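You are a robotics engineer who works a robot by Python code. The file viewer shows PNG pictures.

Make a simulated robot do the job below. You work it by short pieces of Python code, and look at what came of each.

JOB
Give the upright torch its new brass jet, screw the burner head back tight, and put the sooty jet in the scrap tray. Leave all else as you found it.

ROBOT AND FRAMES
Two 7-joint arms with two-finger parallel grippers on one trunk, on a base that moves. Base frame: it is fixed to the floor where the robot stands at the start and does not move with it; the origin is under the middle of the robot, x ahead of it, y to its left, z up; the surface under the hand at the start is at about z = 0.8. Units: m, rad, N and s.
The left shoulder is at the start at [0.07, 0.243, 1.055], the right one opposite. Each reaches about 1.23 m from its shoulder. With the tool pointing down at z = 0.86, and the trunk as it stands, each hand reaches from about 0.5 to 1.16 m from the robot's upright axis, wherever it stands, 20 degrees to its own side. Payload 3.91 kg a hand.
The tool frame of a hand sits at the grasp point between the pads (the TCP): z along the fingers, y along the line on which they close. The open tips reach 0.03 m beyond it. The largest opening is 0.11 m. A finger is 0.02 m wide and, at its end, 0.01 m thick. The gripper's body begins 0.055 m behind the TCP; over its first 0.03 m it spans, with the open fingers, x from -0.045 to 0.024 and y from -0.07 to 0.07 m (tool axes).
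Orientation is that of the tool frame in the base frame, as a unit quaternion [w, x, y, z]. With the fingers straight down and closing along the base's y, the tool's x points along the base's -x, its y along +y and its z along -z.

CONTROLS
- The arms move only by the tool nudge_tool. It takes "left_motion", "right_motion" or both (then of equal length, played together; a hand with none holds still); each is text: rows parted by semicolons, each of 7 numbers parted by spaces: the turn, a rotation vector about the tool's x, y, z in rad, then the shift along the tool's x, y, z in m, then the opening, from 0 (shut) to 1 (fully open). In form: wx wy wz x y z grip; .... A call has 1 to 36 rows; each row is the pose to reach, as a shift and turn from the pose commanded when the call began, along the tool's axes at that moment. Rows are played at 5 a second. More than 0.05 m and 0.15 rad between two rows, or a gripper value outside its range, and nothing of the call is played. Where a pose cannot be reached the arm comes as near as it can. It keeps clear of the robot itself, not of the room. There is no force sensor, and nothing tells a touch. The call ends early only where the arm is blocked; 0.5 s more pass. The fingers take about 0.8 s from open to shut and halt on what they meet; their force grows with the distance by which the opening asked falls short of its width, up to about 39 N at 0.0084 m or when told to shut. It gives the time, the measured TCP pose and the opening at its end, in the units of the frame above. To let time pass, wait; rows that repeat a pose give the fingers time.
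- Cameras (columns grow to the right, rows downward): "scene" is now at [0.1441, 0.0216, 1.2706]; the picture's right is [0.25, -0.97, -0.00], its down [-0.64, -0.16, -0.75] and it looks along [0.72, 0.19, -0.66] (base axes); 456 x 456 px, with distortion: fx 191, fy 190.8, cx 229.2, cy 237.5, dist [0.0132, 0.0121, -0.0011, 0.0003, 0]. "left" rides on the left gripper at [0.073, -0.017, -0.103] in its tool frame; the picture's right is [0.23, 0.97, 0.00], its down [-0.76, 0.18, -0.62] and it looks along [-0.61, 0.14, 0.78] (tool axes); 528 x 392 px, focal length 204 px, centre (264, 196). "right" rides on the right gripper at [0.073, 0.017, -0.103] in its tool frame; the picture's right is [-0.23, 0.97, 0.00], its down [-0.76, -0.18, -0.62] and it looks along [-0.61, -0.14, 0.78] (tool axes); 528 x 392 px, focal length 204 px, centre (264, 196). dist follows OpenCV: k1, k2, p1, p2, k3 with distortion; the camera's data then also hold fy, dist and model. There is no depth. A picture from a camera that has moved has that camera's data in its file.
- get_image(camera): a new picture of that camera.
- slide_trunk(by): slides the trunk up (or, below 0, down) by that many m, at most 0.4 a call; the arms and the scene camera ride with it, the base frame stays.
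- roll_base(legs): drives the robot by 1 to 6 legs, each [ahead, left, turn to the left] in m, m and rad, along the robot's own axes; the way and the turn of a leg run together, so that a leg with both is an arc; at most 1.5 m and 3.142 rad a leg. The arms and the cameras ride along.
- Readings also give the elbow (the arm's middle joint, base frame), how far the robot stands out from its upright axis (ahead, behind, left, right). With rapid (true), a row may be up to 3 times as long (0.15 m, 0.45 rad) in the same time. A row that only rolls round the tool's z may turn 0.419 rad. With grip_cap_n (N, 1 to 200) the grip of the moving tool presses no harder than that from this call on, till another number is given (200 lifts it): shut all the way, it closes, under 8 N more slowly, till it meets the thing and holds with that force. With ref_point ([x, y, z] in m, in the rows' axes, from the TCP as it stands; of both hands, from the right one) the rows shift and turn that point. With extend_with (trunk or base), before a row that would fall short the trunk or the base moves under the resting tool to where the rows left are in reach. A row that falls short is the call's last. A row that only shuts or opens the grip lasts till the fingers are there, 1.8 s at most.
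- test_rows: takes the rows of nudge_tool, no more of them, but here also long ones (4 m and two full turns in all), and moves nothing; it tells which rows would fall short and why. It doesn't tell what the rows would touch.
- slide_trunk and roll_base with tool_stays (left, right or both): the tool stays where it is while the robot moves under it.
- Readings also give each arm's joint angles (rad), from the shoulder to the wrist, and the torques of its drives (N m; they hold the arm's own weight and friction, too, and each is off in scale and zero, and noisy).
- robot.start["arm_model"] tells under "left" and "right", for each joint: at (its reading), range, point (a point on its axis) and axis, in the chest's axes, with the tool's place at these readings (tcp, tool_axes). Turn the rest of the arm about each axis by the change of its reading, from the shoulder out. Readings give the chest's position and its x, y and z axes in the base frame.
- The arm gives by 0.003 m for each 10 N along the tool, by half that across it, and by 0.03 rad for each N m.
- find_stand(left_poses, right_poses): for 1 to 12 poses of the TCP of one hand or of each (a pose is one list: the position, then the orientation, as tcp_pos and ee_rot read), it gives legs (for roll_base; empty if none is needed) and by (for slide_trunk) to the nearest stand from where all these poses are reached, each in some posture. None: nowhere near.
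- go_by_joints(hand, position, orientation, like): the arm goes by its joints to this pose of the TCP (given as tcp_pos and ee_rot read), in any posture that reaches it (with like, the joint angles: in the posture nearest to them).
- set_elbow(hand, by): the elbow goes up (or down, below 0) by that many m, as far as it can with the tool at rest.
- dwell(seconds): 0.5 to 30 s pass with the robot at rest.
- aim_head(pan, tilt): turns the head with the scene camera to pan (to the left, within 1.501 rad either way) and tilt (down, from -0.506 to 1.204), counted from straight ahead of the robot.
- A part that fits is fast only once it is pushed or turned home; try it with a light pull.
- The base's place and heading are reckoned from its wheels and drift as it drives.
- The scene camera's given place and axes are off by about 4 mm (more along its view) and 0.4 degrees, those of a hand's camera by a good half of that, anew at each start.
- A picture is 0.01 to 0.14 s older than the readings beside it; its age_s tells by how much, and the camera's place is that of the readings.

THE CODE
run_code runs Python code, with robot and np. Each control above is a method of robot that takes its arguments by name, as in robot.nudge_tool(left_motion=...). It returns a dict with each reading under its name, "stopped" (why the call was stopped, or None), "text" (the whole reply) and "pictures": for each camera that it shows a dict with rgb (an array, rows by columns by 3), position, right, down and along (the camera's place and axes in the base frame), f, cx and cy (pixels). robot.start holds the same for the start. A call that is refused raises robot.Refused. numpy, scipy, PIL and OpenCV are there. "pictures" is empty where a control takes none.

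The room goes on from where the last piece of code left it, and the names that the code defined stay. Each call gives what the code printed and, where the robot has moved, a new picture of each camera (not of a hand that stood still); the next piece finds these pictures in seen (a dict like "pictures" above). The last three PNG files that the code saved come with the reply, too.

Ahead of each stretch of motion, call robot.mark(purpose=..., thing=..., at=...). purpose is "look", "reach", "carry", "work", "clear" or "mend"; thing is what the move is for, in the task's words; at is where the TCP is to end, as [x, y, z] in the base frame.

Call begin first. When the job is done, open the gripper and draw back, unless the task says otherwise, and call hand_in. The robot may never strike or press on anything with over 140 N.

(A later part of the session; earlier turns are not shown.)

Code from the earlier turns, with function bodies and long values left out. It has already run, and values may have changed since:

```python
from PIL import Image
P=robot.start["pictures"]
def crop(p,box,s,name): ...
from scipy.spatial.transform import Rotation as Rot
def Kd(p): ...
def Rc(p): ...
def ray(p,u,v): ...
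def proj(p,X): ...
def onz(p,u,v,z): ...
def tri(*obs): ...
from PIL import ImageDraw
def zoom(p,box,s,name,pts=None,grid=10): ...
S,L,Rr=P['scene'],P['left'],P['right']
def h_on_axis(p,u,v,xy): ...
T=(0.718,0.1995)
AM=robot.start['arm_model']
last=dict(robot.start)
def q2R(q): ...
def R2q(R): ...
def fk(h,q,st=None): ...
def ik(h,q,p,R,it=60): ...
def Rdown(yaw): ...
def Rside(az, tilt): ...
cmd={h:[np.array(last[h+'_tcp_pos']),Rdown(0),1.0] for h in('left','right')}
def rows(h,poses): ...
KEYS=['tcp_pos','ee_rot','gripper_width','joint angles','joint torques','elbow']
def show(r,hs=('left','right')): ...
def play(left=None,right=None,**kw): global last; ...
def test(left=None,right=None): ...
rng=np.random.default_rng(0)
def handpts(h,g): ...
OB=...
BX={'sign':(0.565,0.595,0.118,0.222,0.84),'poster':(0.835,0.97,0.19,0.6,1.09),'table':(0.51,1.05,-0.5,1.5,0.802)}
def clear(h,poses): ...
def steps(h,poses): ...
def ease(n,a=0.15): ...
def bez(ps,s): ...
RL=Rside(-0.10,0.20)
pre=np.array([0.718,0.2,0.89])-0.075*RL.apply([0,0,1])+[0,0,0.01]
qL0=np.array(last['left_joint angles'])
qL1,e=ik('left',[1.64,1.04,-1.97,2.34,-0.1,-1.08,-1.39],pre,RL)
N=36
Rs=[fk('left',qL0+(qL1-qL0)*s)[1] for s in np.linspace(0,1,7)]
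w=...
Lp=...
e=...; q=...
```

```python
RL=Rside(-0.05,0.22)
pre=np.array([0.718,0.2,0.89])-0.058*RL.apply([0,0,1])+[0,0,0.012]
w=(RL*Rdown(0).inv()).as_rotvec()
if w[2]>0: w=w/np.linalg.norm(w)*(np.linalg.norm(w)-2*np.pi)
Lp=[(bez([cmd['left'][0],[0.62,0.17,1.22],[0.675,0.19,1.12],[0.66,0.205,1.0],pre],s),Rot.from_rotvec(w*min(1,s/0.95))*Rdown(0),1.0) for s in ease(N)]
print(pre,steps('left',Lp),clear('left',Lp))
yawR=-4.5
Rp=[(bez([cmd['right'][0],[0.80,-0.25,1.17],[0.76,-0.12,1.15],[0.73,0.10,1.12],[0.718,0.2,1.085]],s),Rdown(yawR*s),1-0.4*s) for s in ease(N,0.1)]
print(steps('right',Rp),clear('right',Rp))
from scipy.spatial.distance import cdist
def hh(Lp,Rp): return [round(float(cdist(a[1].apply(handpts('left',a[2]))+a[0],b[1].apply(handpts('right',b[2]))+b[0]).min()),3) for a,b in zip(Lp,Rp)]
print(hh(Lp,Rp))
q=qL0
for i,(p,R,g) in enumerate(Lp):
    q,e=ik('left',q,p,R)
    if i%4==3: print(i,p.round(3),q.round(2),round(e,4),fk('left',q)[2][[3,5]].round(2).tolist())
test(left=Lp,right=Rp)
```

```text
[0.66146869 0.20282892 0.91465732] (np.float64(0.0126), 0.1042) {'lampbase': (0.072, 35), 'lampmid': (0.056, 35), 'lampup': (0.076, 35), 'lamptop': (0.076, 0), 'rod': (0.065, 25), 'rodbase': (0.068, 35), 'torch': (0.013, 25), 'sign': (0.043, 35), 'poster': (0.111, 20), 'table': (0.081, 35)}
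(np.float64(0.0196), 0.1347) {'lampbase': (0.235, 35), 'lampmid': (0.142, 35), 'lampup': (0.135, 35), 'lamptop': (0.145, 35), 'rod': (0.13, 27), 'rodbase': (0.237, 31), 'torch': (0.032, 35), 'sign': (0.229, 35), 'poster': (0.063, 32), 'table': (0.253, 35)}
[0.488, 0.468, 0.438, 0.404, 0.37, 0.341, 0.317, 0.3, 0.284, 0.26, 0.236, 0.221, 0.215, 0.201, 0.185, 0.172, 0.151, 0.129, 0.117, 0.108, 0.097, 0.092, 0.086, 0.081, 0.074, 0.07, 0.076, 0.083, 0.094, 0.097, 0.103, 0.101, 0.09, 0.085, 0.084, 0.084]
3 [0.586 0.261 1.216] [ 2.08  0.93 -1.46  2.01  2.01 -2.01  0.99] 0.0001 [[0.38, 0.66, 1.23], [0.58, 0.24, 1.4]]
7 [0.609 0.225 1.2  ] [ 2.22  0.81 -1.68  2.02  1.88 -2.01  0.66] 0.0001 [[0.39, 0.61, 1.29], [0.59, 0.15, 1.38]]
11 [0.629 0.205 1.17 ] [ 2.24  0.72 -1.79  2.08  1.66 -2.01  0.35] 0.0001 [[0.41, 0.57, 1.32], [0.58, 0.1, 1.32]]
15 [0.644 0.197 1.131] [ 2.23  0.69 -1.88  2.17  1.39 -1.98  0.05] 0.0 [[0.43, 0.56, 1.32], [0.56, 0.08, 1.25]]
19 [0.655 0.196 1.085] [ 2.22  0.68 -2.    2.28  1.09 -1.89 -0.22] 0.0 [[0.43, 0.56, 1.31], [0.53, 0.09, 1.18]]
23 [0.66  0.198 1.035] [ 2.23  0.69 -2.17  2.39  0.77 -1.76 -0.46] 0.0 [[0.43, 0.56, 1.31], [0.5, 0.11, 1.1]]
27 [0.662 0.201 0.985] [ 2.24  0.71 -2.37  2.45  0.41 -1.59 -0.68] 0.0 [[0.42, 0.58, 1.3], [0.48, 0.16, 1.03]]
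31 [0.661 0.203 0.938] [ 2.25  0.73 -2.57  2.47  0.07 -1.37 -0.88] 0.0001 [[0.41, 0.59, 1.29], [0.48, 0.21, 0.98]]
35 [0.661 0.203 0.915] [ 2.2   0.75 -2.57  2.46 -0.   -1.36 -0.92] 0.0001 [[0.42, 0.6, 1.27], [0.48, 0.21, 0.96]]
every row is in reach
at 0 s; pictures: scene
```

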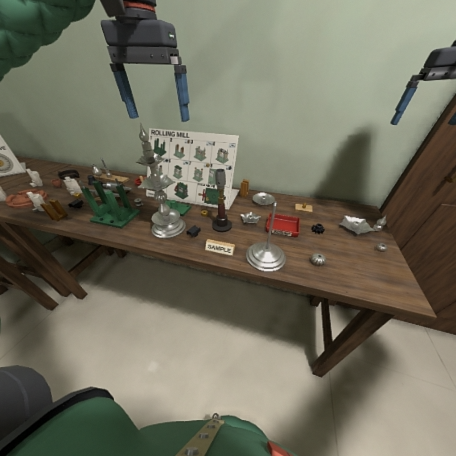

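```python
for c2,c3,f in [([0.665,0.19,1.12],[0.645,0.20,1.0],0.95),([0.66,0.19,1.12],[0.64,0.195,1.0],1.0),([0.65,0.19,1.12],[0.645,0.19,1.0],1.0)]:
    Lp=[(bez([cmd['left'][0],[0.62,0.17,1.22],c2,c3,pre],s),Rot.from_rotvec(w*min(1,s/f))*Rdown(0),1.0) for s in ease(N)]
    print(steps('left',Lp),clear('left',Lp),min(hh(Lp,Rp)))
    test(left=Lp,right=Rp)
```

```text
(np.float64(0.0126), 0.1042) {'lampbase': (0.072, 35), 'lampmid': (0.056, 35), 'lampup': (0.076, 35), 'lamptop': (0.076, 0), 'rod': (0.065, 25), 'rodbase': (0.068, 35), 'torch': (0.017, 25), 'sign': (0.043, 35), 'poster': (0.12, 20), 'table': (0.081, 35)} 0.074
every row is in reach
(np.float64(0.0126), 0.099) {'lampbase': (0.072, 35), 'lampmid': (0.056, 35), 'lampup': (0.076, 35), 'lamptop': (0.077, 1), 'rod': (0.06, 26), 'rodbase': (0.068, 35), 'torch': (0.014, 25), 'sign': (0.043, 35), 'poster': (0.122, 21), 'table': (0.081, 35)} 0.073
every row is in reach
(np.float64(0.0127), 0.099) {'lampbase': (0.072, 35), 'lampmid': (0.056, 35), 'lampup': (0.076, 35), 'lamptop': (0.077, 1), 'rod': (0.058, 26), 'rodbase': (0.068, 35), 'torch': (0.016, 25), 'sign': (0.043, 35), 'poster': (0.123, 20), 'table': (0.081, 35)} 0.072
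every row is in reach
at 0 s; pictures: scene
```

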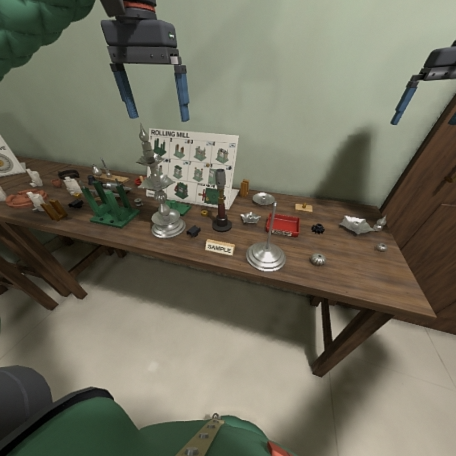

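```python
for c2,c3,f in [([0.66,0.19,1.12],[0.655,0.20,1.0],0.8),([0.655,0.185,1.12],[0.65,0.195,1.0],0.85),([0.665,0.19,1.12],[0.655,0.20,1.0],0.72)]:
    Lp=[(bez([cmd['left'][0],[0.62,0.17,1.22],c2,c3,pre],s),Rot.from_rotvec(w*min(1,s/f))*Rdown(0),1.0) for s in ease(N)]
    print(steps('left',Lp),clear('left',Lp),min(hh(Lp,Rp)))
    test(left=Lp,right=Rp)
```

```text
(np.float64(0.0126), 0.1237) {'lampbase': (0.072, 35), 'lampmid': (0.056, 35), 'lampup': (0.076, 35), 'lamptop': (0.076, 0), 'rod': (0.081, 23), 'rodbase': (0.068, 35), 'torch': (0.037, 24), 'sign': (0.043, 35), 'poster': (0.127, 18), 'table': (0.081, 35)} 0.081
every row is in reach
(np.float64(0.0127), 0.1165) {'lampbase': (0.072, 35), 'lampmid': (0.056, 35), 'lampup': (0.076, 35), 'lamptop': (0.076, 0), 'rod': (0.074, 24), 'rodbase': (0.068, 35), 'torch': (0.034, 24), 'sign': (0.043, 35), 'poster': (0.127, 19), 'table': (0.081, 35)} 0.079
every row is in reach
(np.float64(0.0126), 0.1375) {'lampbase': (0.072, 35), 'lampmid': (0.056, 35), 'lampup': (0.076, 35), 'lamptop': (0.076, 0), 'rod': (0.091, 21), 'rodbase': (0.068, 35), 'torch': (0.041, 25), 'sign': (0.043, 35), 'poster': (0.133, 17), 'table': (0.081, 35)} 0.084
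every row is in reach
at 0 s; pictures: scene
```

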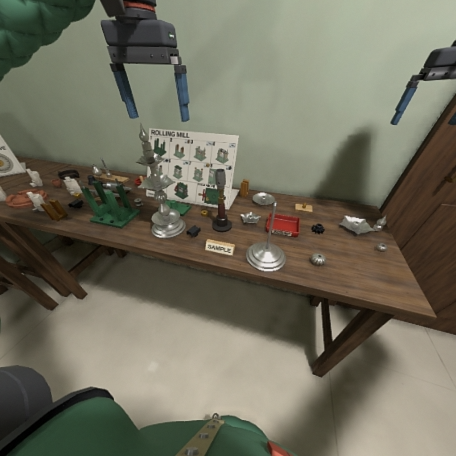

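```python
Lp=[(bez([cmd['left'][0],[0.62,0.17,1.22],[0.66,0.19,1.12],[0.655,0.20,1.0],pre],s),Rot.from_rotvec(w*min(1,s/0.8))*Rdown(0),1.0) for s in ease(N)]
robot.mark(purpose='reach',thing='upright torch and its burner head',at=[0.718,0.2,1.085])
r=play(left=Lp,right=Rp); show(r); print(r['text'])
```

```text
clock 8.6 stopped None
left tcp_pos=[0.6605, 0.2009, 0.9171] ee_rot=[0.016, 0.781, -0.018, 0.624] gripper_width=0.1099 joint angles=[1.902, 0.96, -2.183, 2.482, 0.009, -1.379, -1.248] joint torques=[43.84, -9.63, 15.82, 0.43, -0.88, -0.23, -0.12] elbow=[0.3928, 0.6689, 1.1399]
   err pos mm [-1.  -1.9  2.4] rot [-0.002  0.003  0.002]
right tcp_pos=[0.7175, 0.1984, 1.0882] ee_rot=[0.003, 0.778, -0.629, 0.0] gripper_width=0.066 joint angles=[2.323, 0.04, -2.094, 1.518, -0.75, 1.26, 2.492] joint torques=[41.15, 3.15, 15.79, -13.12, 0.3, -0.25, -0.19] elbow=[0.4808, -0.2309, 1.4094]
   err pos mm [-0.5 -1.6  3.2] rot [-0.005  0.004 -0.001]
clock: 8.6
left_tcp_pos: [0.6605, 0.2009, 0.9171]
left_ee_rot: [0.016, 0.781, -0.018, 0.624]
left_gripper_width: 0.1099
left_joint angles: [1.902, 0.96, -2.183, 2.482, 0.009, -1.379, -1.248]
left_joint torques: [43.84, -9.63, 15.82, 0.43, -0.88, -0.23, -0.12]
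left_elbow: [0.3928, 0.6689, 1.1399]
right_tcp_pos: [0.7175, 0.1984, 1.0882]
right_ee_rot: [0.003, 0.778, -0.629, 0.0]
right_gripper_width: 0.066
right_joint angles: [2.323, 0.04, -2.094, 1.518, -0.75, 1.26, 2.492]
right_joint torques: [41.15, 3.15, 15.79, -13.12, 0.3, -0.25, -0.19]
right_elbow: [0.4808, -0.2309, 1.4094]
left joints allow a turn about the tool's z of: [2.094, -6.109]
right joints allow a turn about the tool's z of: [0.873, -5.76]
trunk travel left (down, up): [-0.5, 0.44]
robot x, y, heading: [-0.0031, -0.0039, 0.002]
stands out: [0.778, 0.27, 0.764, 0.324]
chest position: [0.0093, 0.0036, 1.0535]
chest axes: [[1.0, 0.0, -0.0088], [0.0, 1.0, -0.0034], [0.0088, 0.0034, 1.0]]
head pan, tilt: [0.251, 0.719]
at 9 s; pictures: scene, right, left
```

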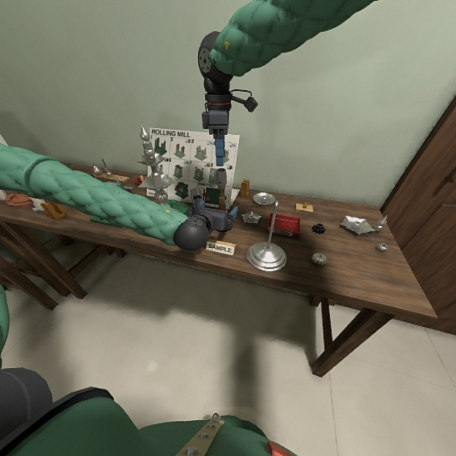

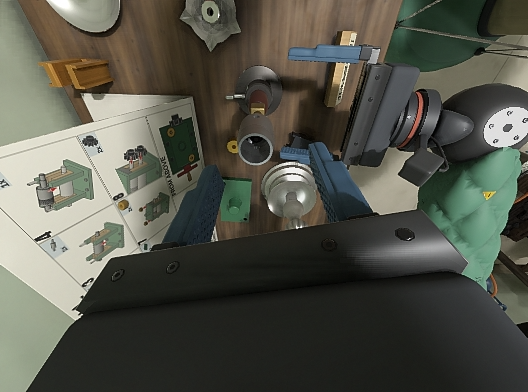

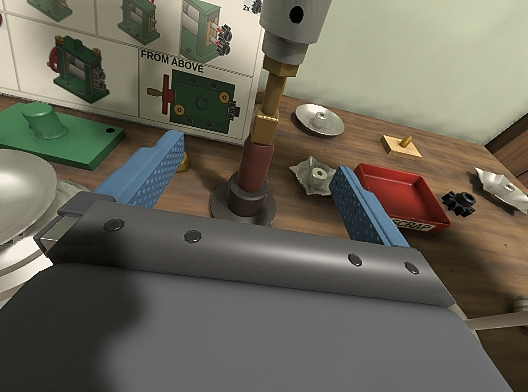

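```python
P1=dict(seen)
for k in P1: print(k,{a:b for a,b in P1[k].items() if a!='rgb'})
zoom(P1['left'],(200,0,350,230),4.5,'a.png')
zoom(P1['right'],(215,55,305,175),8,'b.png')
zoom(P1['left'],(365,120,455,240),8,'c.png')
```

```text
scene {'position': array([0.1436, 0.0255, 1.2694]), 'right': array([ 0.2496, -0.9684,  0.0011]), 'down': array([-0.6439, -0.1668, -0.7467]), 'along': array([ 0.7233,  0.1857, -0.6651]), 'f': 191.0, 'cx': 229.2, 'cy': 237.5, 'fy': 190.8, 'dist': array([ 0.0132,  0.0121, -0.0011,  0.0003,  0.    ]), 'model': 'radial', 'age_s': 0.036}
right {'position': array([0.7176, 0.1235, 1.1909]), 'right': array([-0.9998,  0.0167,  0.0037]), 'down': array([0.0153, 0.7844, 0.6201]), 'along': array([ 0.0075,  0.6201, -0.7845]), 'f': 204.4, 'cx': 264.0, 'cy': 196.0, 'age_s': 0.051}
left {'position': array([0.5767, 0.221 , 1.0122]), 'right': array([ 0.0054, -0.9747,  0.2237]), 'down': array([-0.783 , -0.1432, -0.6052]), 'along': array([ 0.622, -0.172, -0.764]), 'f': 204.4, 'cx': 264.0, 'cy': 196.0, 'age_s': 0.032}
at 9 s; pictures: a.png, b.png, c.png
```

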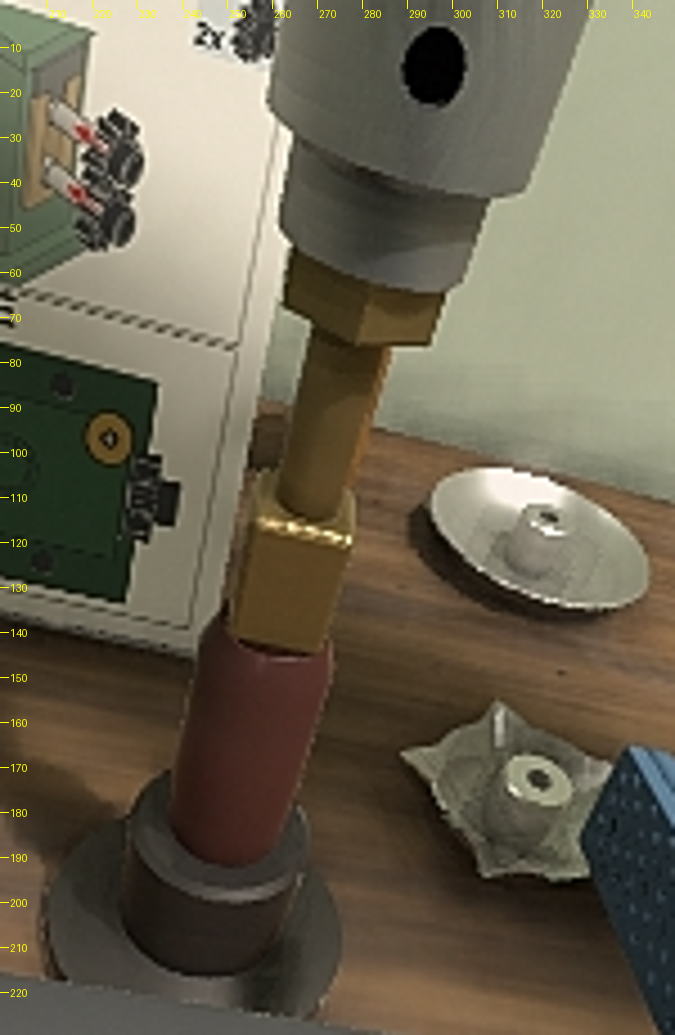

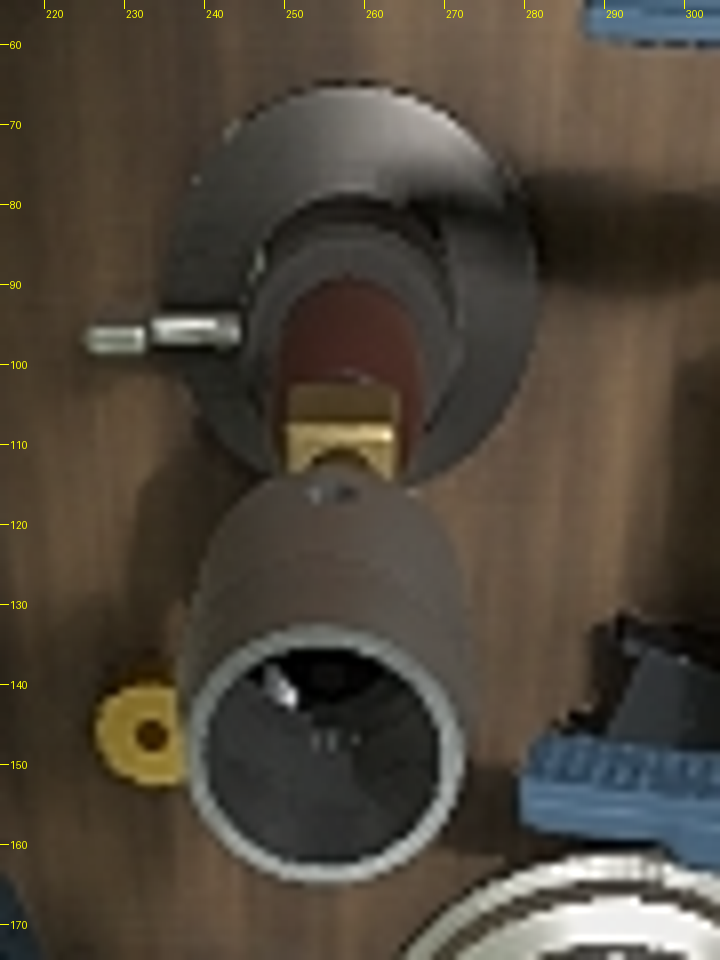

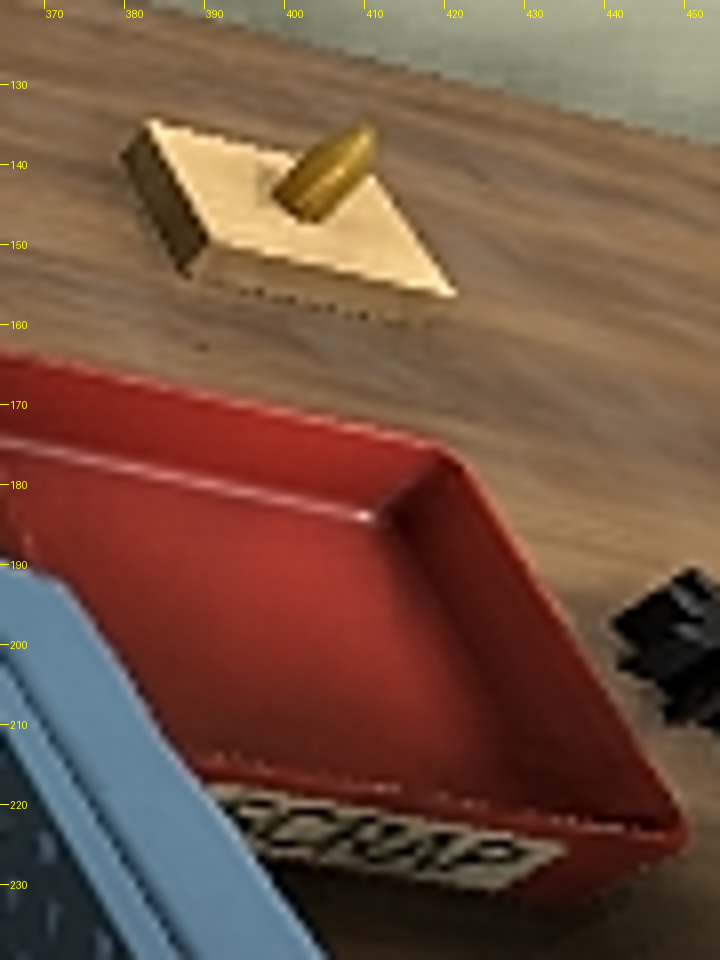

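```python
L1,R1=P1['left'],P1['right']
from scipy.optimize import least_squares
def line_d(p,u,v,xy):  # signed horizontal distance of a vertical axis from the pixel ray
    o,r=ray(p,u,v); n=np.array([-r[1],r[0]]); n/=np.linalg.norm(n); return float(n@(np.array(xy)-o[:2]))
def fitaxis(pairs,x0=(0.72,0.2)):
    f=lambda x:[ (line_d(p,*a,x)+line_d(p,*b,x))/2 for p,a,b in pairs]
    s=least_squares(f,x0); return s.x.round(4),(s.fun*1e3).round(1),[round(abs(line_d(p,*a,s.x)-line_d(p,*b,s.x)),4) for p,a,b in pairs]
print(fitaxis([(L1,(259,21),(316,42)),(L1,(261.7,50),(302,62)),(L1,(267.5,80),(285,84)),(L1,(238.5,170),(265,176)),(L1,(226.5,200),(263.5,205)),
   (R1,(238,149),(272.7,149)),(R1,(234.6,90),(281.7,90)),(R1,(244.5,96),(272,96)),(R1,(250.3,108),(264.3,108))]))
print('top',tri((R1,255.3,148.9),(L,194.7,180.5)))
print('jet base',tri((L1,401.7,144),(Rr,361.5,108.5)),'jet top',tri((L1,410.5,135.5),(Rr,364,109.5)))
print('block',tri((L1,421.5,156.3),(Rr,345,99)),tri((L1,390.5,149.5),(Rr,379.3,92.5)),tri((L1,383,134.5),(Rr,376.3,116)))
def circ(c,r,n=24): 
    a=np.linspace(0,2*np.pi,n,endpoint=False); return np.c_[c[0]+r*np.cos(a),c[1]+r*np.sin(a),np.full(n,c[2])]
def hz(p,u,v,xy,r):  # height where the ray meets the near side of a cylinder
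    o,d=ray(p,u,v); a=d[:2]@d[:2]; oc=o[:2]-xy; b=2*d[:2]@oc; c=oc@oc-r*r; D=max(b*b-4*a*c,0); t=(-b-np.sqrt(D))/(2*a); return round(float(o[2]+t*d[2]),4)
T=np.array([0.7235,0.1985])
for n,u,v,r_ in [('head barrel bottom',287,38,.016),('head bottom',280,62,.0125),('hex bottom',279,76,.0115),('valve top',266,116,.009),('valve bottom',260,143,.009),('collar top',245,199,.021),('collar bot',243,215,.021),('hole',296,14,.016)]:
    print(n,hz(L1,u,v,T,r_))
```

```text
(array([0.726 , 0.2002]), array([-0.4, -0.2,  0.4, -0.3,  0.5, -0.6, -0.2,  0.1,  0.6]), [0.0349, 0.0263, 0.0123, 0.0277, 0.0447, 0.029, 0.0727, 0.0419, 0.0184])
top (array([0.724 , 0.199 , 1.0264]), [0.0028, 0.0028])
jet base (array([ 0.9265, -0.1166,  0.8162]), [0.0013, 0.0013]) jet top (array([ 0.9237, -0.1181,  0.8377]), [0.0033, 0.0033])
block (array([ 0.899 , -0.1516,  0.8147]), [0.0013, 0.0013]) (array([ 0.9024, -0.0813,  0.8135]), [0.0011, 0.0011]) (array([ 0.9509, -0.0829,  0.8149]), [0.0011, 0.0011])
head barrel bottom 0.9832
head bottom 0.9706
hex bottom 0.963
valve top 0.9338
valve bottom 0.9097
collar top 0.8477
collar bot 0.8185
hole 0.9933
at 9 s; pictures: none, as the robot has not moved
```

```python
def tips(h,r):
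    p=np.array(r[h+'_tcp_pos']);R=q2R(r[h+'_ee_rot']);w=r[h+'_gripper_width']/2
    return R.apply([[x,s*w,z] for s in(-1,1) for x in(0.01,-0.01) for z in(0.03,0.0)])+p
a=proj(L1,tips('left',last)); print(a.round(1))
b=proj(R1,tips('right',last)); print(b.round(1))
def side(ims,name):
    ims=[Image.open(i) for i in ims]; W=sum(i.width for i in ims);H=max(i.height for i in ims)
    o=Image.new('RGB',(W,H));x=0
    for i in ims: o.paste(i,(x,0));x+=i.width
    o.save(name)
import os
zoom(L1,(155,120,200,180),12,'/tmp/1.png',a);zoom(L1,(320,155,365,215),12,'/tmp/2.png',a);side(['/tmp/1.png','/tmp/2.png'],'a.png')
zoom(R1,(190,155,235,215),12,'/tmp/1.png',b);zoom(R1,(300,130,345,190),12,'/tmp/2.png',b);side(['/tmp/1.png','/tmp/2.png'],'b.png')
```

```text
[[186.4 134.8]
 [170.3 155.6]
 [186.4 160.5]
 [172.  184. ]
 [336.8 167.2]
 [349.9 191.3]
 [325.9 188.1]
 [336.  213.7]]
[[218.1 161.1]
 [209.6 185. ]
 [227.3 183. ]
 [221.1 208.6]
 [309.1 141.8]
 [318.2 163.7]
 [311.6 166.6]
 [320.3 191. ]]
at 9 s; pictures: 1.png, 2.png, b.png
```

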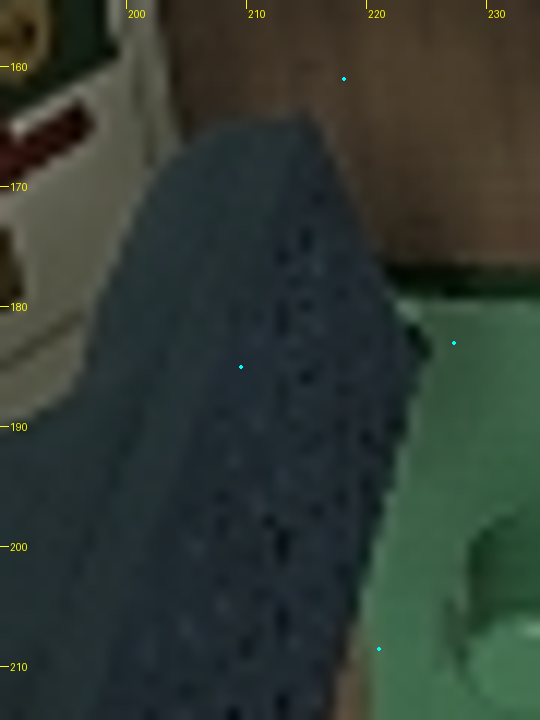

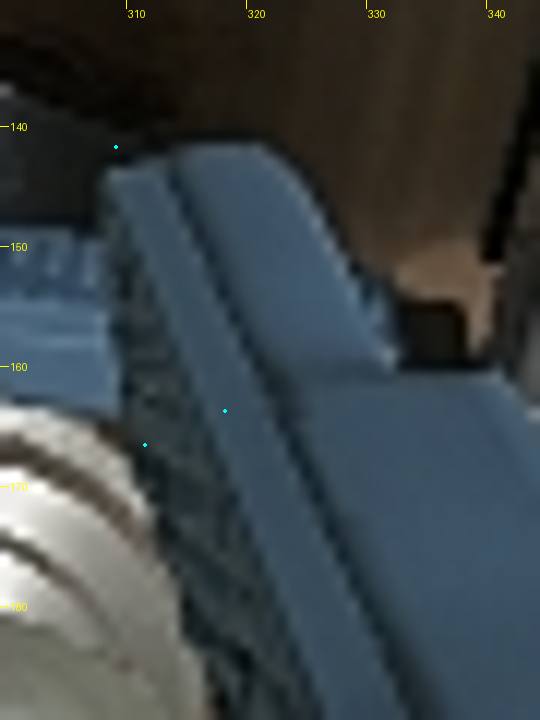

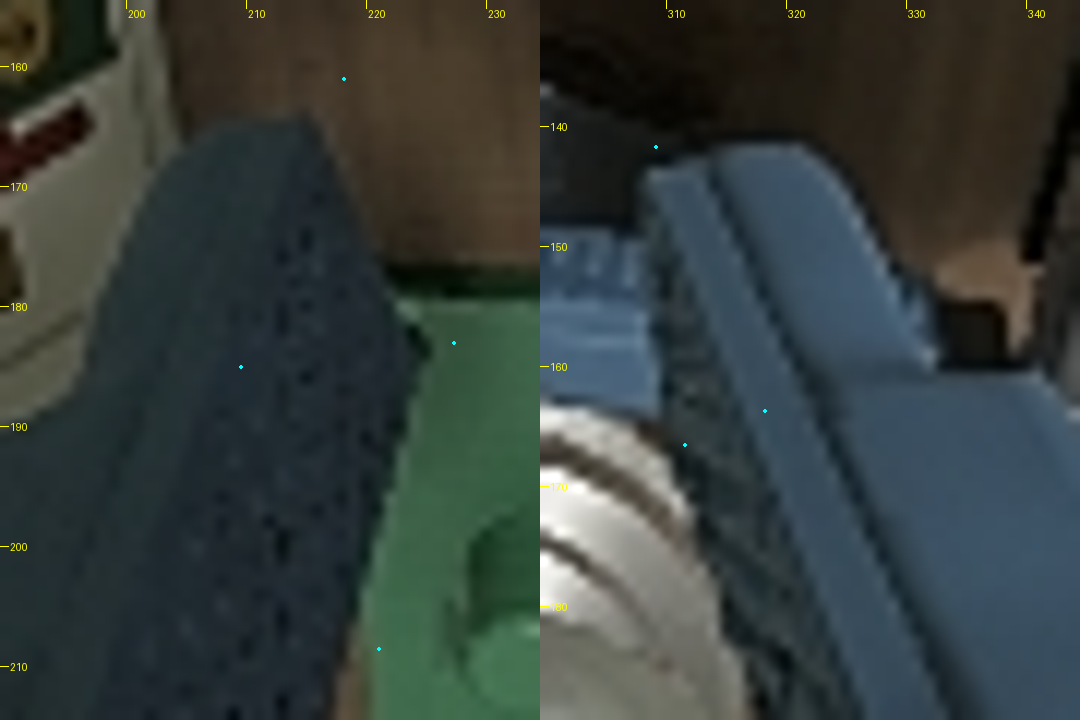

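View /workdir/runs/start0/a.png

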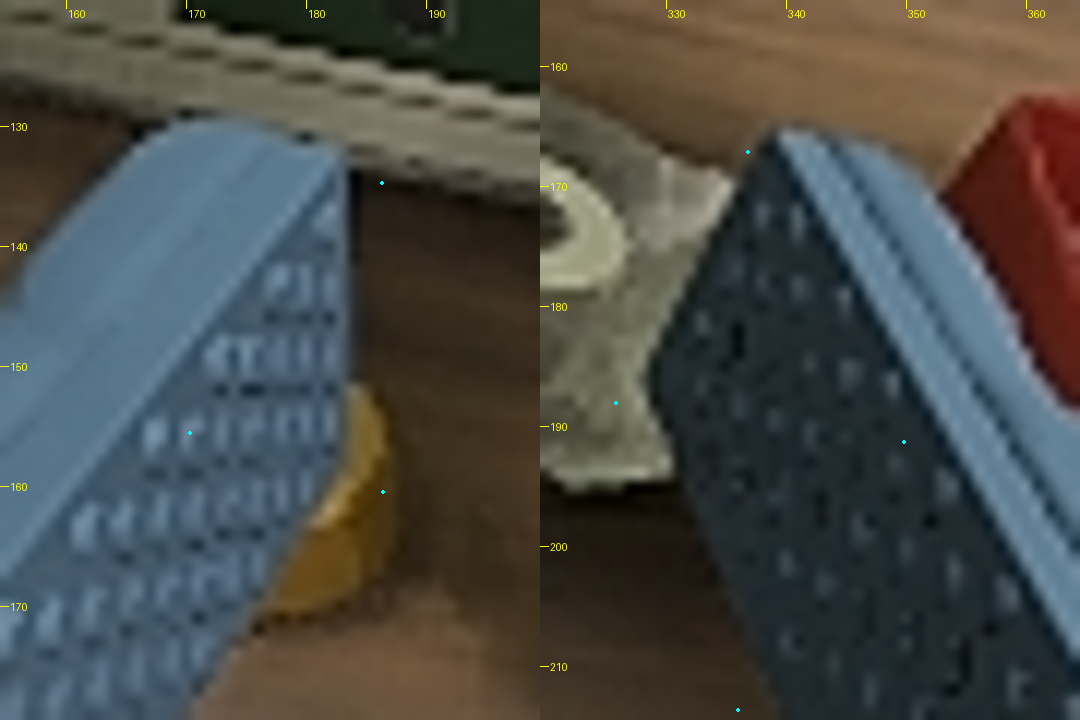

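```python
T=np.array([0.7245,0.2003])
def line(h,p,R=None,g=None,n=8,a=0.25,via=None):
    p0,R0,g0=cmd[h]; R=R0 if R is None else R; g=g0 if g is None else g
    w=(R*R0.inv()).as_rotvec()
    return [(bez([p0]+(via or [])+[p],s),Rot.from_rotvec(w*s)*R0,g0+(g-g0)*s) for s in ease(n,a)]
def offs(h): return np.array(last[h+'_tcp_pos'])-cmd[h][0]
gL=np.array([*T,0.887])-0.008*RL.apply([0,0,1])
tL=gL-offs('left'); tR=np.array([*T,1.012])-offs('right')
Lp=line('left',tL,g=0.42,n=8)
yawR=-4.8
Rp=line('right',tR,Rdown(yawR),g=0.5,n=8)
print(gL,tL,tR,steps('left',Lp),steps('right',Rp),hh(Lp,Rp))
robot.mark(purpose='reach',thing='torch handle and burner head',at=gL.round(3).tolist())
r=play(left=Lp,right=Rp); show(r)
```

```text
[0.71670258 0.2006902  0.88874584] [0.71767126 0.20261912 0.88630316] [0.725  0.2019 1.0088] (np.float64(0.0095), 0) (np.float64(0.0116), 0.0455) [0.081, 0.073, 0.066, 0.06, 0.053, 0.043, 0.035, 0.031]
clock 10.9 stopped None
left tcp_pos=[0.7172, 0.2012, 0.8873] ee_rot=[0.013, 0.782, -0.019, 0.623] gripper_width=0.0461 joint angles=[1.848, 0.918, -2.182, 2.351, -0.028, -1.304, -1.225] joint torques=[48.11, -9.49, 17.26, 0.85, -0.8, -0.37, -0.13] elbow=[0.4147, 0.6516, 1.1352]
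   err pos mm [-0.5 -1.4  1. ] rot [0.004 0.005 0.004]
right tcp_pos=[0.7238, 0.2008, 1.0106] ee_rot=[-0.002, -0.676, 0.737, 0.0] gripper_width=0.0549 joint angles=[2.295, -0.01, -2.196, 1.553, -0.738, 1.122, 2.779] joint torques=[39.83, 2.75, 13.78, -12.99, 0.05, -0.42, 0.02] elbow=[0.4899, -0.2062, 1.3992]
   err pos mm [-1.2 -1.1  1.8] rot [-0.003  0.003  0.001]
at 11 s; pictures: scene, right, left
```

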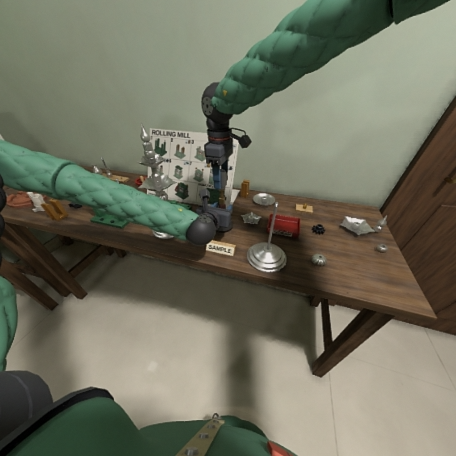

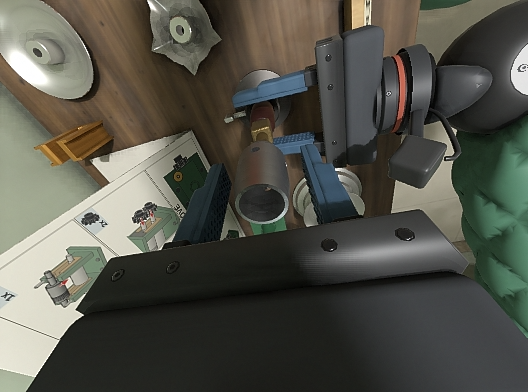

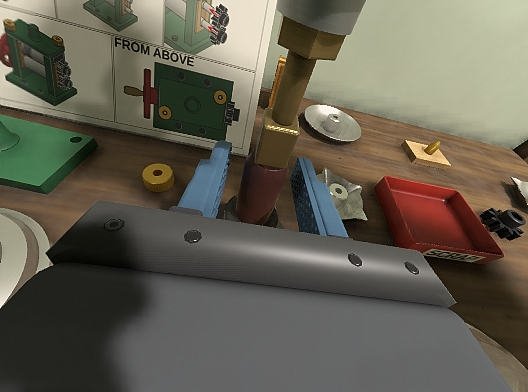

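```python
P2=dict(seen);L2,R2=P2['left'],P2['right']
print(L2['position'],R2['position'])
zoom(L2,(200,0,370,240),4.2,'a.png')
zoom(R2,(190,100,360,250),6,'b.png')
```

```text
[0.6345 0.2213 0.9841] [0.701  0.1305 1.1138]
at 11 s; pictures: a.png, b.png
```

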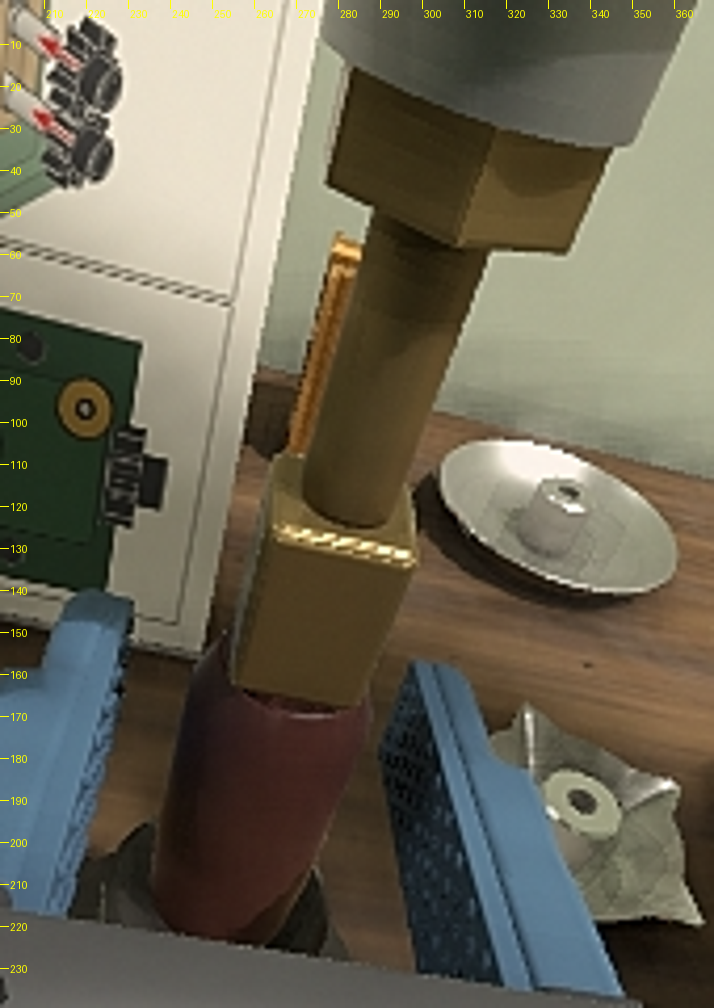

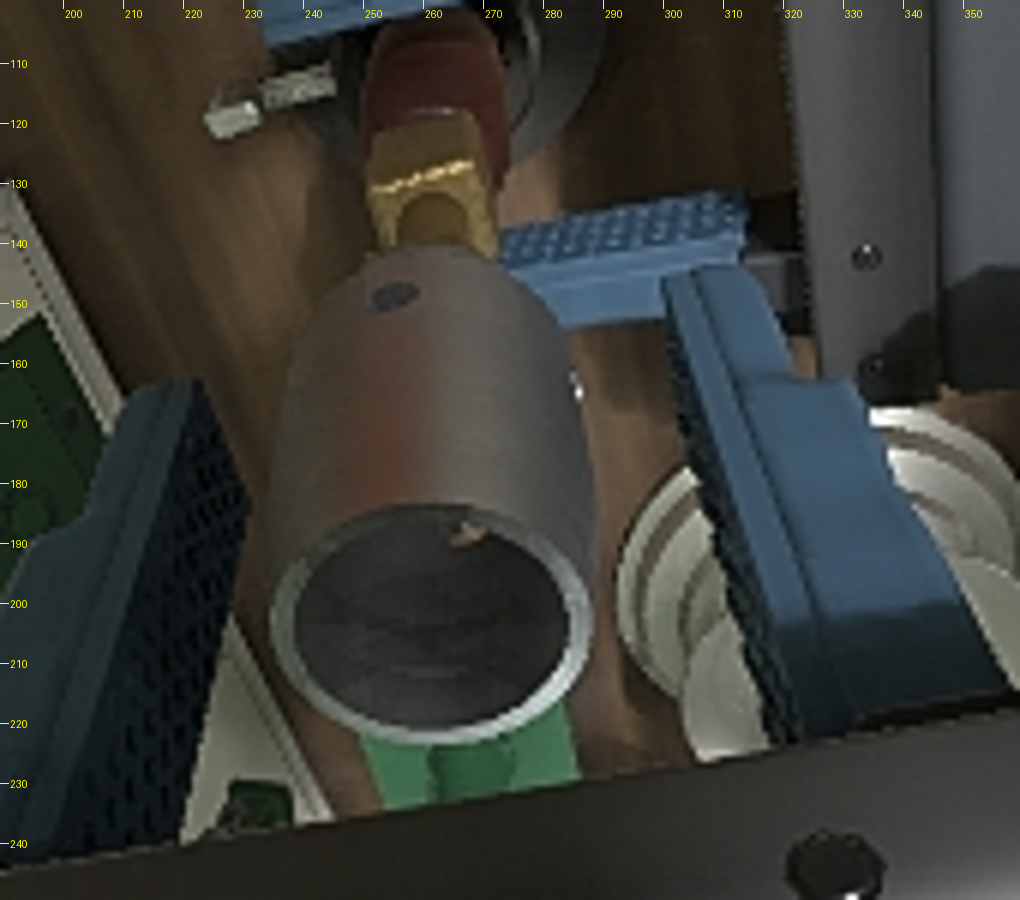

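```python
def camtool(p,r,h):
    Rt=q2R(r[h+'_ee_rot']); return Rt.inv().apply(p['position']-np.array(r[h+'_tcp_pos'])), Rt.inv().as_matrix()@Rc(p).T
for h,p in(('right',R2),('left',L2)): print(camtool(p,last,h))
CT={h:camtool(p,last,h) for h,p in(('right',R2),('left',L2))}
obs={'right':[(0.066,1,-1,215,163.8),(0.066,-1,-1,224.3,185.5),(0.066,1,1,308,143.7),(0.066,-1,1,310.3,168.5),(0.0549,1,-1,222.3,162.5),(0.0549,-1,-1,231,183.3),(0.0549,1,1,300,145.7),(0.1102,1,1,341.2,136.8),(0.1102,-1,1,341.2,162)],
 'left':[(0.1099,1,-1,183,131.7),(0.1099,-1,-1,183.2,157.5),(0.1099,1,1,339.3,165),(0.1099,-1,1,328.3,186),(0.0461,1,-1,231,142.5),(0.0461,1,1,297.3,157),(0.0461,-1,1,290,180)]}
def res(x):
    out=[]
    for k,h in enumerate(('right','left')):
        c,Rm=CT[h]; c=c+x[6*k:6*k+3]; Rm=Rot.from_rotvec(x[6*k+3:6*k+6]).as_matrix()@Rm
        for w_,sx,sy,u,v in obs[h]:
            X=np.array([sx*(0.01+x[12]),sy*(w_/2+x[13]),0.03+x[14]]); cc=Rm.T@(X-c)
            out+=[(204.4*cc[0]/cc[2]+264-u)/0.5,(204.4*cc[1]/cc[2]+196-v)/0.5]
        out+=list(x[6*k:6*k+3]/0.0015)+list(x[6*k+3:6*k+6]/0.003)
    return out+[x[12]/0.0005,x[13]/0.001,x[14]/0.001]
s=least_squares(res,np.zeros(15),x_scale=0.001); print((s.x*1e3).round(2)); print(s.fun.round(1))
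CAL={'right':s.x[:6].copy(),'left':s.x[6:12].copy()}
def fix(p,h):
    Rm=CT[h][1]; Rt=Rc(p).T@Rm.T   # tool->base
    q=dict(p); q['position']=np.array(p['position'])+Rt@CAL[h][:3]
    Rn=Rt@Rot.from_rotvec(CAL[h][3:]).as_matrix()@Rm
    q['right'],q['down'],q['along']=Rn.T; return q
r1,r2,l1,l2=fix(R1,'right'),fix(R2,'right'),fix(L1,'left'),fix(L2,'left')
def fitcirc(ob,x0):
    def f(x):
        o=[]
        for p,pts in ob:
            for u,v in pts:
                X=onz(p,u,v,x[2]); o.append(np.hypot(X[0]-x[0],X[1]-x[1])-x[3])
        return np.array(o)*1e3
    s=least_squares(f,x0,x_scale=0.001); return s.x.round(4),s.fun.round(1)
rim1=[(238,149),(272.7,149),(255.3,132.8),(255.3,165)]
rim2=[(234.5,204),(288.2,202),(262,183.3),(261,223.5)]
print(fitcirc([(r1,rim1),(r2,rim2)],[0.724,0.2,1.026,0.015]))
print(fitaxis([(l1,(259,21),(316,42)),(l1,(261.7,50),(302,62)),(l1,(267.5,80),(285,84)),(l1,(238.5,170),(265,176)),(l2,(288,50),(316,59)),(l2,(272.5,108),(294.5,115)),(l2,(240.5,185),(281,190)),
   (r1,(238,149),(272.7,149)),(r1,(234.6,90),(281.7,90)),(r1,(244.5,96),(272,96)),(r2,(234.5,204),(288.2,202)),(r2,(234.5,182),(288.5,182))]))
print('hex corner top',tri((l1,281.3,63),(l2,317.5,29.5)),'bottom',tri((l1,279,76),(l2,308.5,58.5)))
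```

```text
(array([ 0.07230718,  0.01693535, -0.10294191]), array([[-2.28757443e-01, -7.61661998e-01, -6.06271164e-01],
       [ 9.73438492e-01, -1.78792959e-01, -1.42691597e-01],
       [ 1.57510331e-04, -6.22833411e-01,  7.82433457e-01]]))
(array([ 0.07562259, -0.01660575, -0.10304859]), array([[ 0.22689319, -0.76159863, -0.60712604],
       [ 0.97392548,  0.1766192 ,  0.14245952],
       [-0.00136114, -0.62363388,  0.78178843]]))
[ 2.03  1.12  0.44 -0.55  1.19 -0.24 -3.73  1.05  0.74  0.04 -1.59  0.03
 -0.17  0.95 -0.52]
[ 0.   0.1 -0.  -0.7  0.1  0.4  0.7 -0.8 -0.3 -0.4 -0.1  1.  -0.1 -0.1
 -0.1  0.  -0.1  0.2  1.4  0.7  0.3 -0.2  0.4 -0.1 -0.1  0.5  0.3  1.
 -0.5  1.  -0.7  1.   0.2 -0.4  1.4 -0.7 -0.7 -2.1 -2.5  0.7  0.5  0.
 -0.5  0.  -0.3  1.  -0.5]
(array([0.7249, 0.2001, 1.0253, 0.0151]), array([ 0.3, -0.2,  0.2, -0.1, -0.2,  0.4, -0.3, -0. ]))
(array([0.725 , 0.1999]), array([ 0.2,  0.4,  1. ,  0.3, -0.6, -0.8, -0.2, -0. ,  0.3,  0.7, -0.6,
       -0.4]), [0.0347, 0.0261, 0.0122, 0.0276, 0.0112, 0.0108, 0.027, 0.0298, 0.0749, 0.0431, 0.0301, 0.0344])
hex corner top (array([0.711 , 0.2011, 0.9667]), [0.0003, 0.0003]) bottom (array([0.7171, 0.1994, 0.9574]), [0.0002, 0.0002])
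at 11 s; pictures: none, as the robot has not moved
```

```python
NOM={'right':np.array([0.073,0.017,-0.103]),'left':np.array([0.073,-0.017,-0.103])}
def Rnom(h):
    a=-NOM[h]+np.array([0,0,-0.009]); 
    s_=1 if h=='left' else -1
    al=np.array([-0.6065,0.1420*s_,0.7823]); al/=np.linalg.norm(al)
    r=np.cross([0,0,-1.],al); r/=np.linalg.norm(r); r*=np.sign(r[1])
    return np.array([r,np.cross(al,r),al]).T
def toolfromcam(p,h):
    Rt=Rot.from_matrix(Rc(p).T@Rnom(h).T); return np.array(p['position'])-Rt.apply(NOM[h]),Rt
for h in('left','right'):
    print(Rnom(h).round(3))
    for PP in(P,P1,P2):
        t,Rt=toolfromcam(PP[h],h); print(h,t.round(4),np.round(R2q(Rt),4))
    print('cmd',cmd[h][0].round(4),np.round(R2q(cmd[h][1]),4))
g=robot.get_image(camera='right'); print(g['text']); print(g['pictures']['right']['position'])
```

```text
[[ 0.228 -0.762 -0.607]
 [ 0.974  0.178  0.142]
 [ 0.    -0.623  0.782]]
left [0.5732 0.2861 1.2171] [-9.e-04  0.e+00  1.e+00 -7.e-04]
left [0.6602 0.2    0.9183] [ 0.0149  0.781  -0.0176  0.6241]
left [0.7176 0.2007 0.8898] [ 0.0132  0.7821 -0.0199  0.6227]
cmd [0.7177 0.2026 0.8863] [ 0.0156  0.7802 -0.0195  0.625 ]
[[-0.228 -0.762 -0.607]
 [ 0.974 -0.178 -0.142]
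 [ 0.    -0.623  0.782]]
right [ 0.8252 -0.3127  1.1815] [-2.e-04 -1.e-03  1.e+00 -0.e+00]
right [0.7184 0.1981 1.0876] [ 2.500e-03  7.784e-01 -6.278e-01 -3.000e-04]
right [0.724  0.2014 1.0105] [-2.000e-03 -6.756e-01  7.372e-01 -1.000e-04]
cmd [0.725  0.2019 1.0088] [ 0.      0.6755 -0.7374  0.    ]
taken
[0.701  0.1305 1.1138]
at 11 s; pictures: none, as the robot has not moved
```

```python
CT={h:(NOM[h],Rnom(h)) for h in('left','right')}
s=least_squares(res,np.zeros(15),x_scale=0.001); print((s.x*1e3).round(2)); print(np.abs(s.fun).max())
CAL={'right':s.x[:6].copy(),'left':s.x[6:12].copy()}
r1,r2,l1,l2=fix(R1,'right'),fix(R2,'right'),fix(L1,'left'),fix(L2,'left')
print(fitcirc([(r1,rim1),(r2,rim2)],[0.724,0.2,1.026,0.015]))
print(fitaxis([(l1,(259,21),(316,42)),(l1,(261.7,50),(302,62)),(l1,(267.5,80),(285,84)),(l1,(238.5,170),(265,176)),(l2,(288,50),(316,59)),(l2,(272.5,108),(294.5,115)),(l2,(240.5,185),(281,190)),
   (r1,(238,149),(272.7,149)),(r1,(234.6,90),(281.7,90)),(r1,(244.5,96),(272,96)),(r2,(234.5,204),(288.2,202)),(r2,(234.5,182),(288.5,182))]))
print('hex corner top',tri((l1,281.3,63),(l2,317.5,29.5)),'bottom',tri((l1,279,76),(l2,308.5,58.5)))
T=np.array([0.7248,0.2003])
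for n,u,v,r_ in [('head barrel bottom',287,38,.017),('head bottom',280,62,.013),('hex bottom',279,76,.0115),('valve top',266,116,.009),('valve bottom',260,143,.009),('collar top',245,199,.021),('collar bot',243,215,.021),('hole',296,14,.017)]:
    print(n,hz(l1,u,v,T,r_))
for n,u,v,r_ in [('head bottom',317.5,29.5,.013),('hex bottom',308.5,58.5,.0115),('valve top',282,129,.009),('valve bottom',270,166,.009),('topedge',320,0,0.0)]:
    print(n,hz(l2,u,v,T,r_))
```

```text
[ 1.32  0.97  0.6  -0.65  0.89  0.02 -1.48  1.52  0.71 -0.69 -0.43  0.53
 -0.19  0.9  -0.58]
2.0635752007921155
(array([0.7249, 0.2007, 1.0254, 0.0151]), array([ 0.2, -0.1,  0.2, -0.1, -0.1,  0.3, -0.2, -0.1]))
(array([0.7248, 0.1994]), array([ 0.2,  0.4,  1. ,  0.3, -0.7, -0.8, -0.3,  0. ,  0.2,  0.6, -0.6,
       -0.4]), [0.0345, 0.026, 0.0122, 0.0275, 0.0111, 0.0108, 0.0268, 0.0293, 0.0737, 0.0424, 0.0296, 0.0338])
hex corner top (array([0.7119, 0.2004, 0.9689]), [0.0003, 0.0003]) bottom (array([0.7181, 0.1987, 0.9596]), [0.0002, 0.0002])
head barrel bottom 0.9817
head bottom 0.969
hex bottom 0.9611
valve top 0.932
valve bottom 0.9076
collar top 0.8454
collar bot 0.8155
hole 0.9917
head bottom 0.9691
hex bottom 0.961
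valve top 0.9316
valve bottom 0.9083
topedge 0.974
at 11 s; pictures: none, as the robot has not moved
```

```python
def true(h,pics=None):
    p=(pics or {}).get(h) or robot.get_image(camera=h)['pictures'][h]
    return toolfromcam(p,h)
robot.mark(purpose='reach',thing='torch handle and burner head',at=[0.725,0.2,1.012])
pl=cmd['left'][0]+[0,-0.0004,0.007]; pr=cmd['right'][0]+[0.0008,-0.0013,0.001]
Lp=[(cmd['left'][0]+[0,-0.0002,0.004],RL,0.36),(pl,RL,0.30),(pl,RL,0.22),(pl,RL,0.0),(pl,RL,0.0),(pl,RL,0.0)]
Rr_=cmd['right'][1]
Rp=[(pr,Rr_,0.45),(pr,Rr_,0.42),(pr,Rr_,0.38),(pr,Rr_,0.33),(pr,Rr_,0.25),(pr,Rr_,0.0)]
r=play(left=Lp,right=Rp); show(r)
P3=r['pictures']
for h in('left','right'): print(h,true(h,P3)[0].round(4))
robot.mark(purpose='work',thing='burner head (unscrew)',at=[0.725,0.2,1.012])
def turn(dyaw,dz=0,n=None,g=None,step=0.14,dxy=(0,0),a=0.12,**kw):
    global yawR
    p0,_,g0=cmd['right']; n=n or int(np.ceil(abs(dyaw)/step*1.12))
    g=g0 if g is None else g
    ps=[(p0+np.array([dxy[0],dxy[1],dz])*s,Rdown(yawR+dyaw*s),g) for s in ease(n,a)]
    r=play(right=ps,**kw); yawR+=dyaw; return r
r=turn(0.45,0.0001,n=5); show(r)
P4=r['pictures']; print(list(P4))
l4=robot.get_image(camera='left')['pictures']['left']
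zoom(P3['left'],(200,0,370,240),3,'/tmp/1.png');zoom(l4,(200,0,370,240),3,'/tmp/2.png');side(['/tmp/1.png','/tmp/2.png'],'a.png')
os.remove('/tmp/1.png');os.remove('/tmp/2.png')
```

```text
clock 12.9 stopped None
left tcp_pos=[0.717, 0.2013, 0.8944] ee_rot=[0.015, 0.781, -0.02, 0.624] gripper_width=0.027 joint angles=[1.857, 0.92, -2.175, 2.356, -0.017, -1.306, -1.23] joint torques=[50.4, -8.79, 18.75, -0.18, -1.15, -0.71, -0.11] elbow=[0.414, 0.6524, 1.1384]
   err pos mm [-0.7 -0.9  1.1] rot [0.002 0.003 0.   ]
right tcp_pos=[0.7247, 0.1995, 1.0108] ee_rot=[-0.001, -0.675, 0.738, -0.002] gripper_width=0.0339 joint angles=[2.299, -0.009, -2.197, 1.557, -0.742, 1.119, 2.78] joint torques=[43.65, 5.12, 14.5, -10.46, 0.35, 0.39, -0.16] elbow=[0.4872, -0.206, 1.4026]
   err pos mm [-1.1 -1.1  1. ] rot [-0.004 -0.001 -0.002]
left [0.7156 0.2    0.8954]
right [0.7258 0.2003 1.0116]
clock 14.4 stopped None
left tcp_pos=[0.717, 0.2013, 0.8944] ee_rot=[0.014, 0.781, -0.019, 0.624] gripper_width=0.027 joint angles=[1.857, 0.92, -2.175, 2.356, -0.019, -1.304, -1.23] joint torques=[51.14, -8.05, 18.18, -0.39, -1.25, 0.01, -0.21] elbow=[0.4142, 0.6559, 1.1334]
   err pos mm [-0.7 -0.9  1.1] rot [0.002 0.003 0.003]
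right tcp_pos=[0.7247, 0.1995, 1.011] ee_rot=[0.0, 0.823, -0.568, 0.003] gripper_width=0.0339 joint angles=[2.241, 0.031, -2.119, 1.56, -0.84, 1.171, 2.391] joint torques=[44.98, 3.8, 17.53, -11.03, 0.2, 0.6, -0.22] elbow=[0.5058, -0.2275, 1.3781]
   err pos mm [-1.1 -1.1  1.1] rot [-0.003 -0.005  0.   ]
[]
Traceback (most recent call last):
  File "code20", line 23, in <module>
    zoom(P3['left'],(200,0,370,240),3,'/tmp/1.png');zoom(l4,(200,0,370,240),3,'/tmp/2.png');side(['/tmp/1.png','/tmp/2.png'],'a.png')
         ~~^^^^^^^^
KeyError: 'left'
at 14 s; pictures: scene, right, left
```

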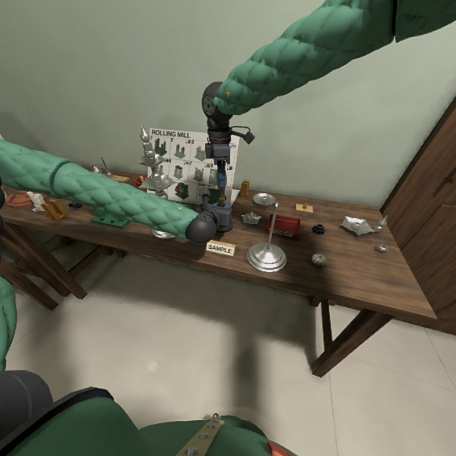

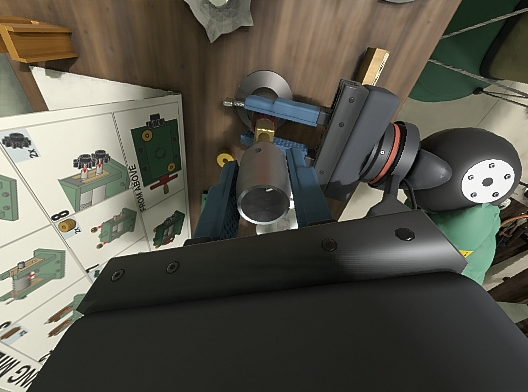

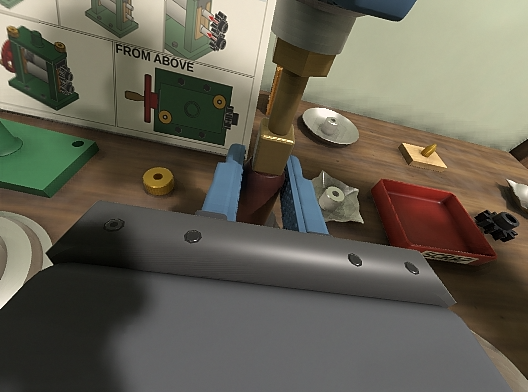

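```python
def pic(h): return robot.get_image(camera=h)['pictures'][h]
def multi(items,name):
    ims=[]
    for it in items:
        p,box,s_=it[:3]; pts=it[3] if len(it)>3 else None
        rgb=p['rgb']; im=Image.fromarray(rgb).crop(box); im=im.resize((int(im.width*s_),int(im.height*s_)),Image.BICUBIC); d=ImageDraw.Draw(im)
        for u in range((box[0]//10+1)*10,box[2],10):
            x=(u-box[0]+.5)*s_; d.line([(x,0),(x,8)],fill='yellow'); d.text((x+2,8),str(u),fill='yellow')
        for v in range((box[1]//10+1)*10,box[3],10):
            y=(v-box[1]+.5)*s_; d.line([(0,y),(8,y)],fill='yellow'); d.text((10,y-5),str(v),fill='yellow')
        if pts is not None:
            for u,v in pts:
                x=(u-box[0]+.5)*s_;y=(v-box[1]+.5)*s_; d.ellipse([x-1.2,y-1.2,x+1.2,y+1.2],fill='cyan')
        ims.append(im)
    o=Image.new('RGB',(sum(i.width for i in ims),max(i.height for i in ims)));x=0
    for i in ims: o.paste(i,(x,0));x+=i.width
    o.save(name)
P4=dict(seen)
multi([(P4['left'],(240,0,370,180),5),(P4['right'],(210,120,320,240),5)],'a.png')
print([l for l in last['text'].split('\n') if 'allow' in l])
p0=cmd['right'][0]
test(right=[(p0+[0,0,0.0015*s],Rdown(yawR+5.3*s),0) for s in np.linspace(0,1,19)[1:]])
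```

```text
["right joints allow a turn about the tool's z of: [1.047, -5.585]"]
every row is in reach
at 14 s; pictures: scene, a.png
```

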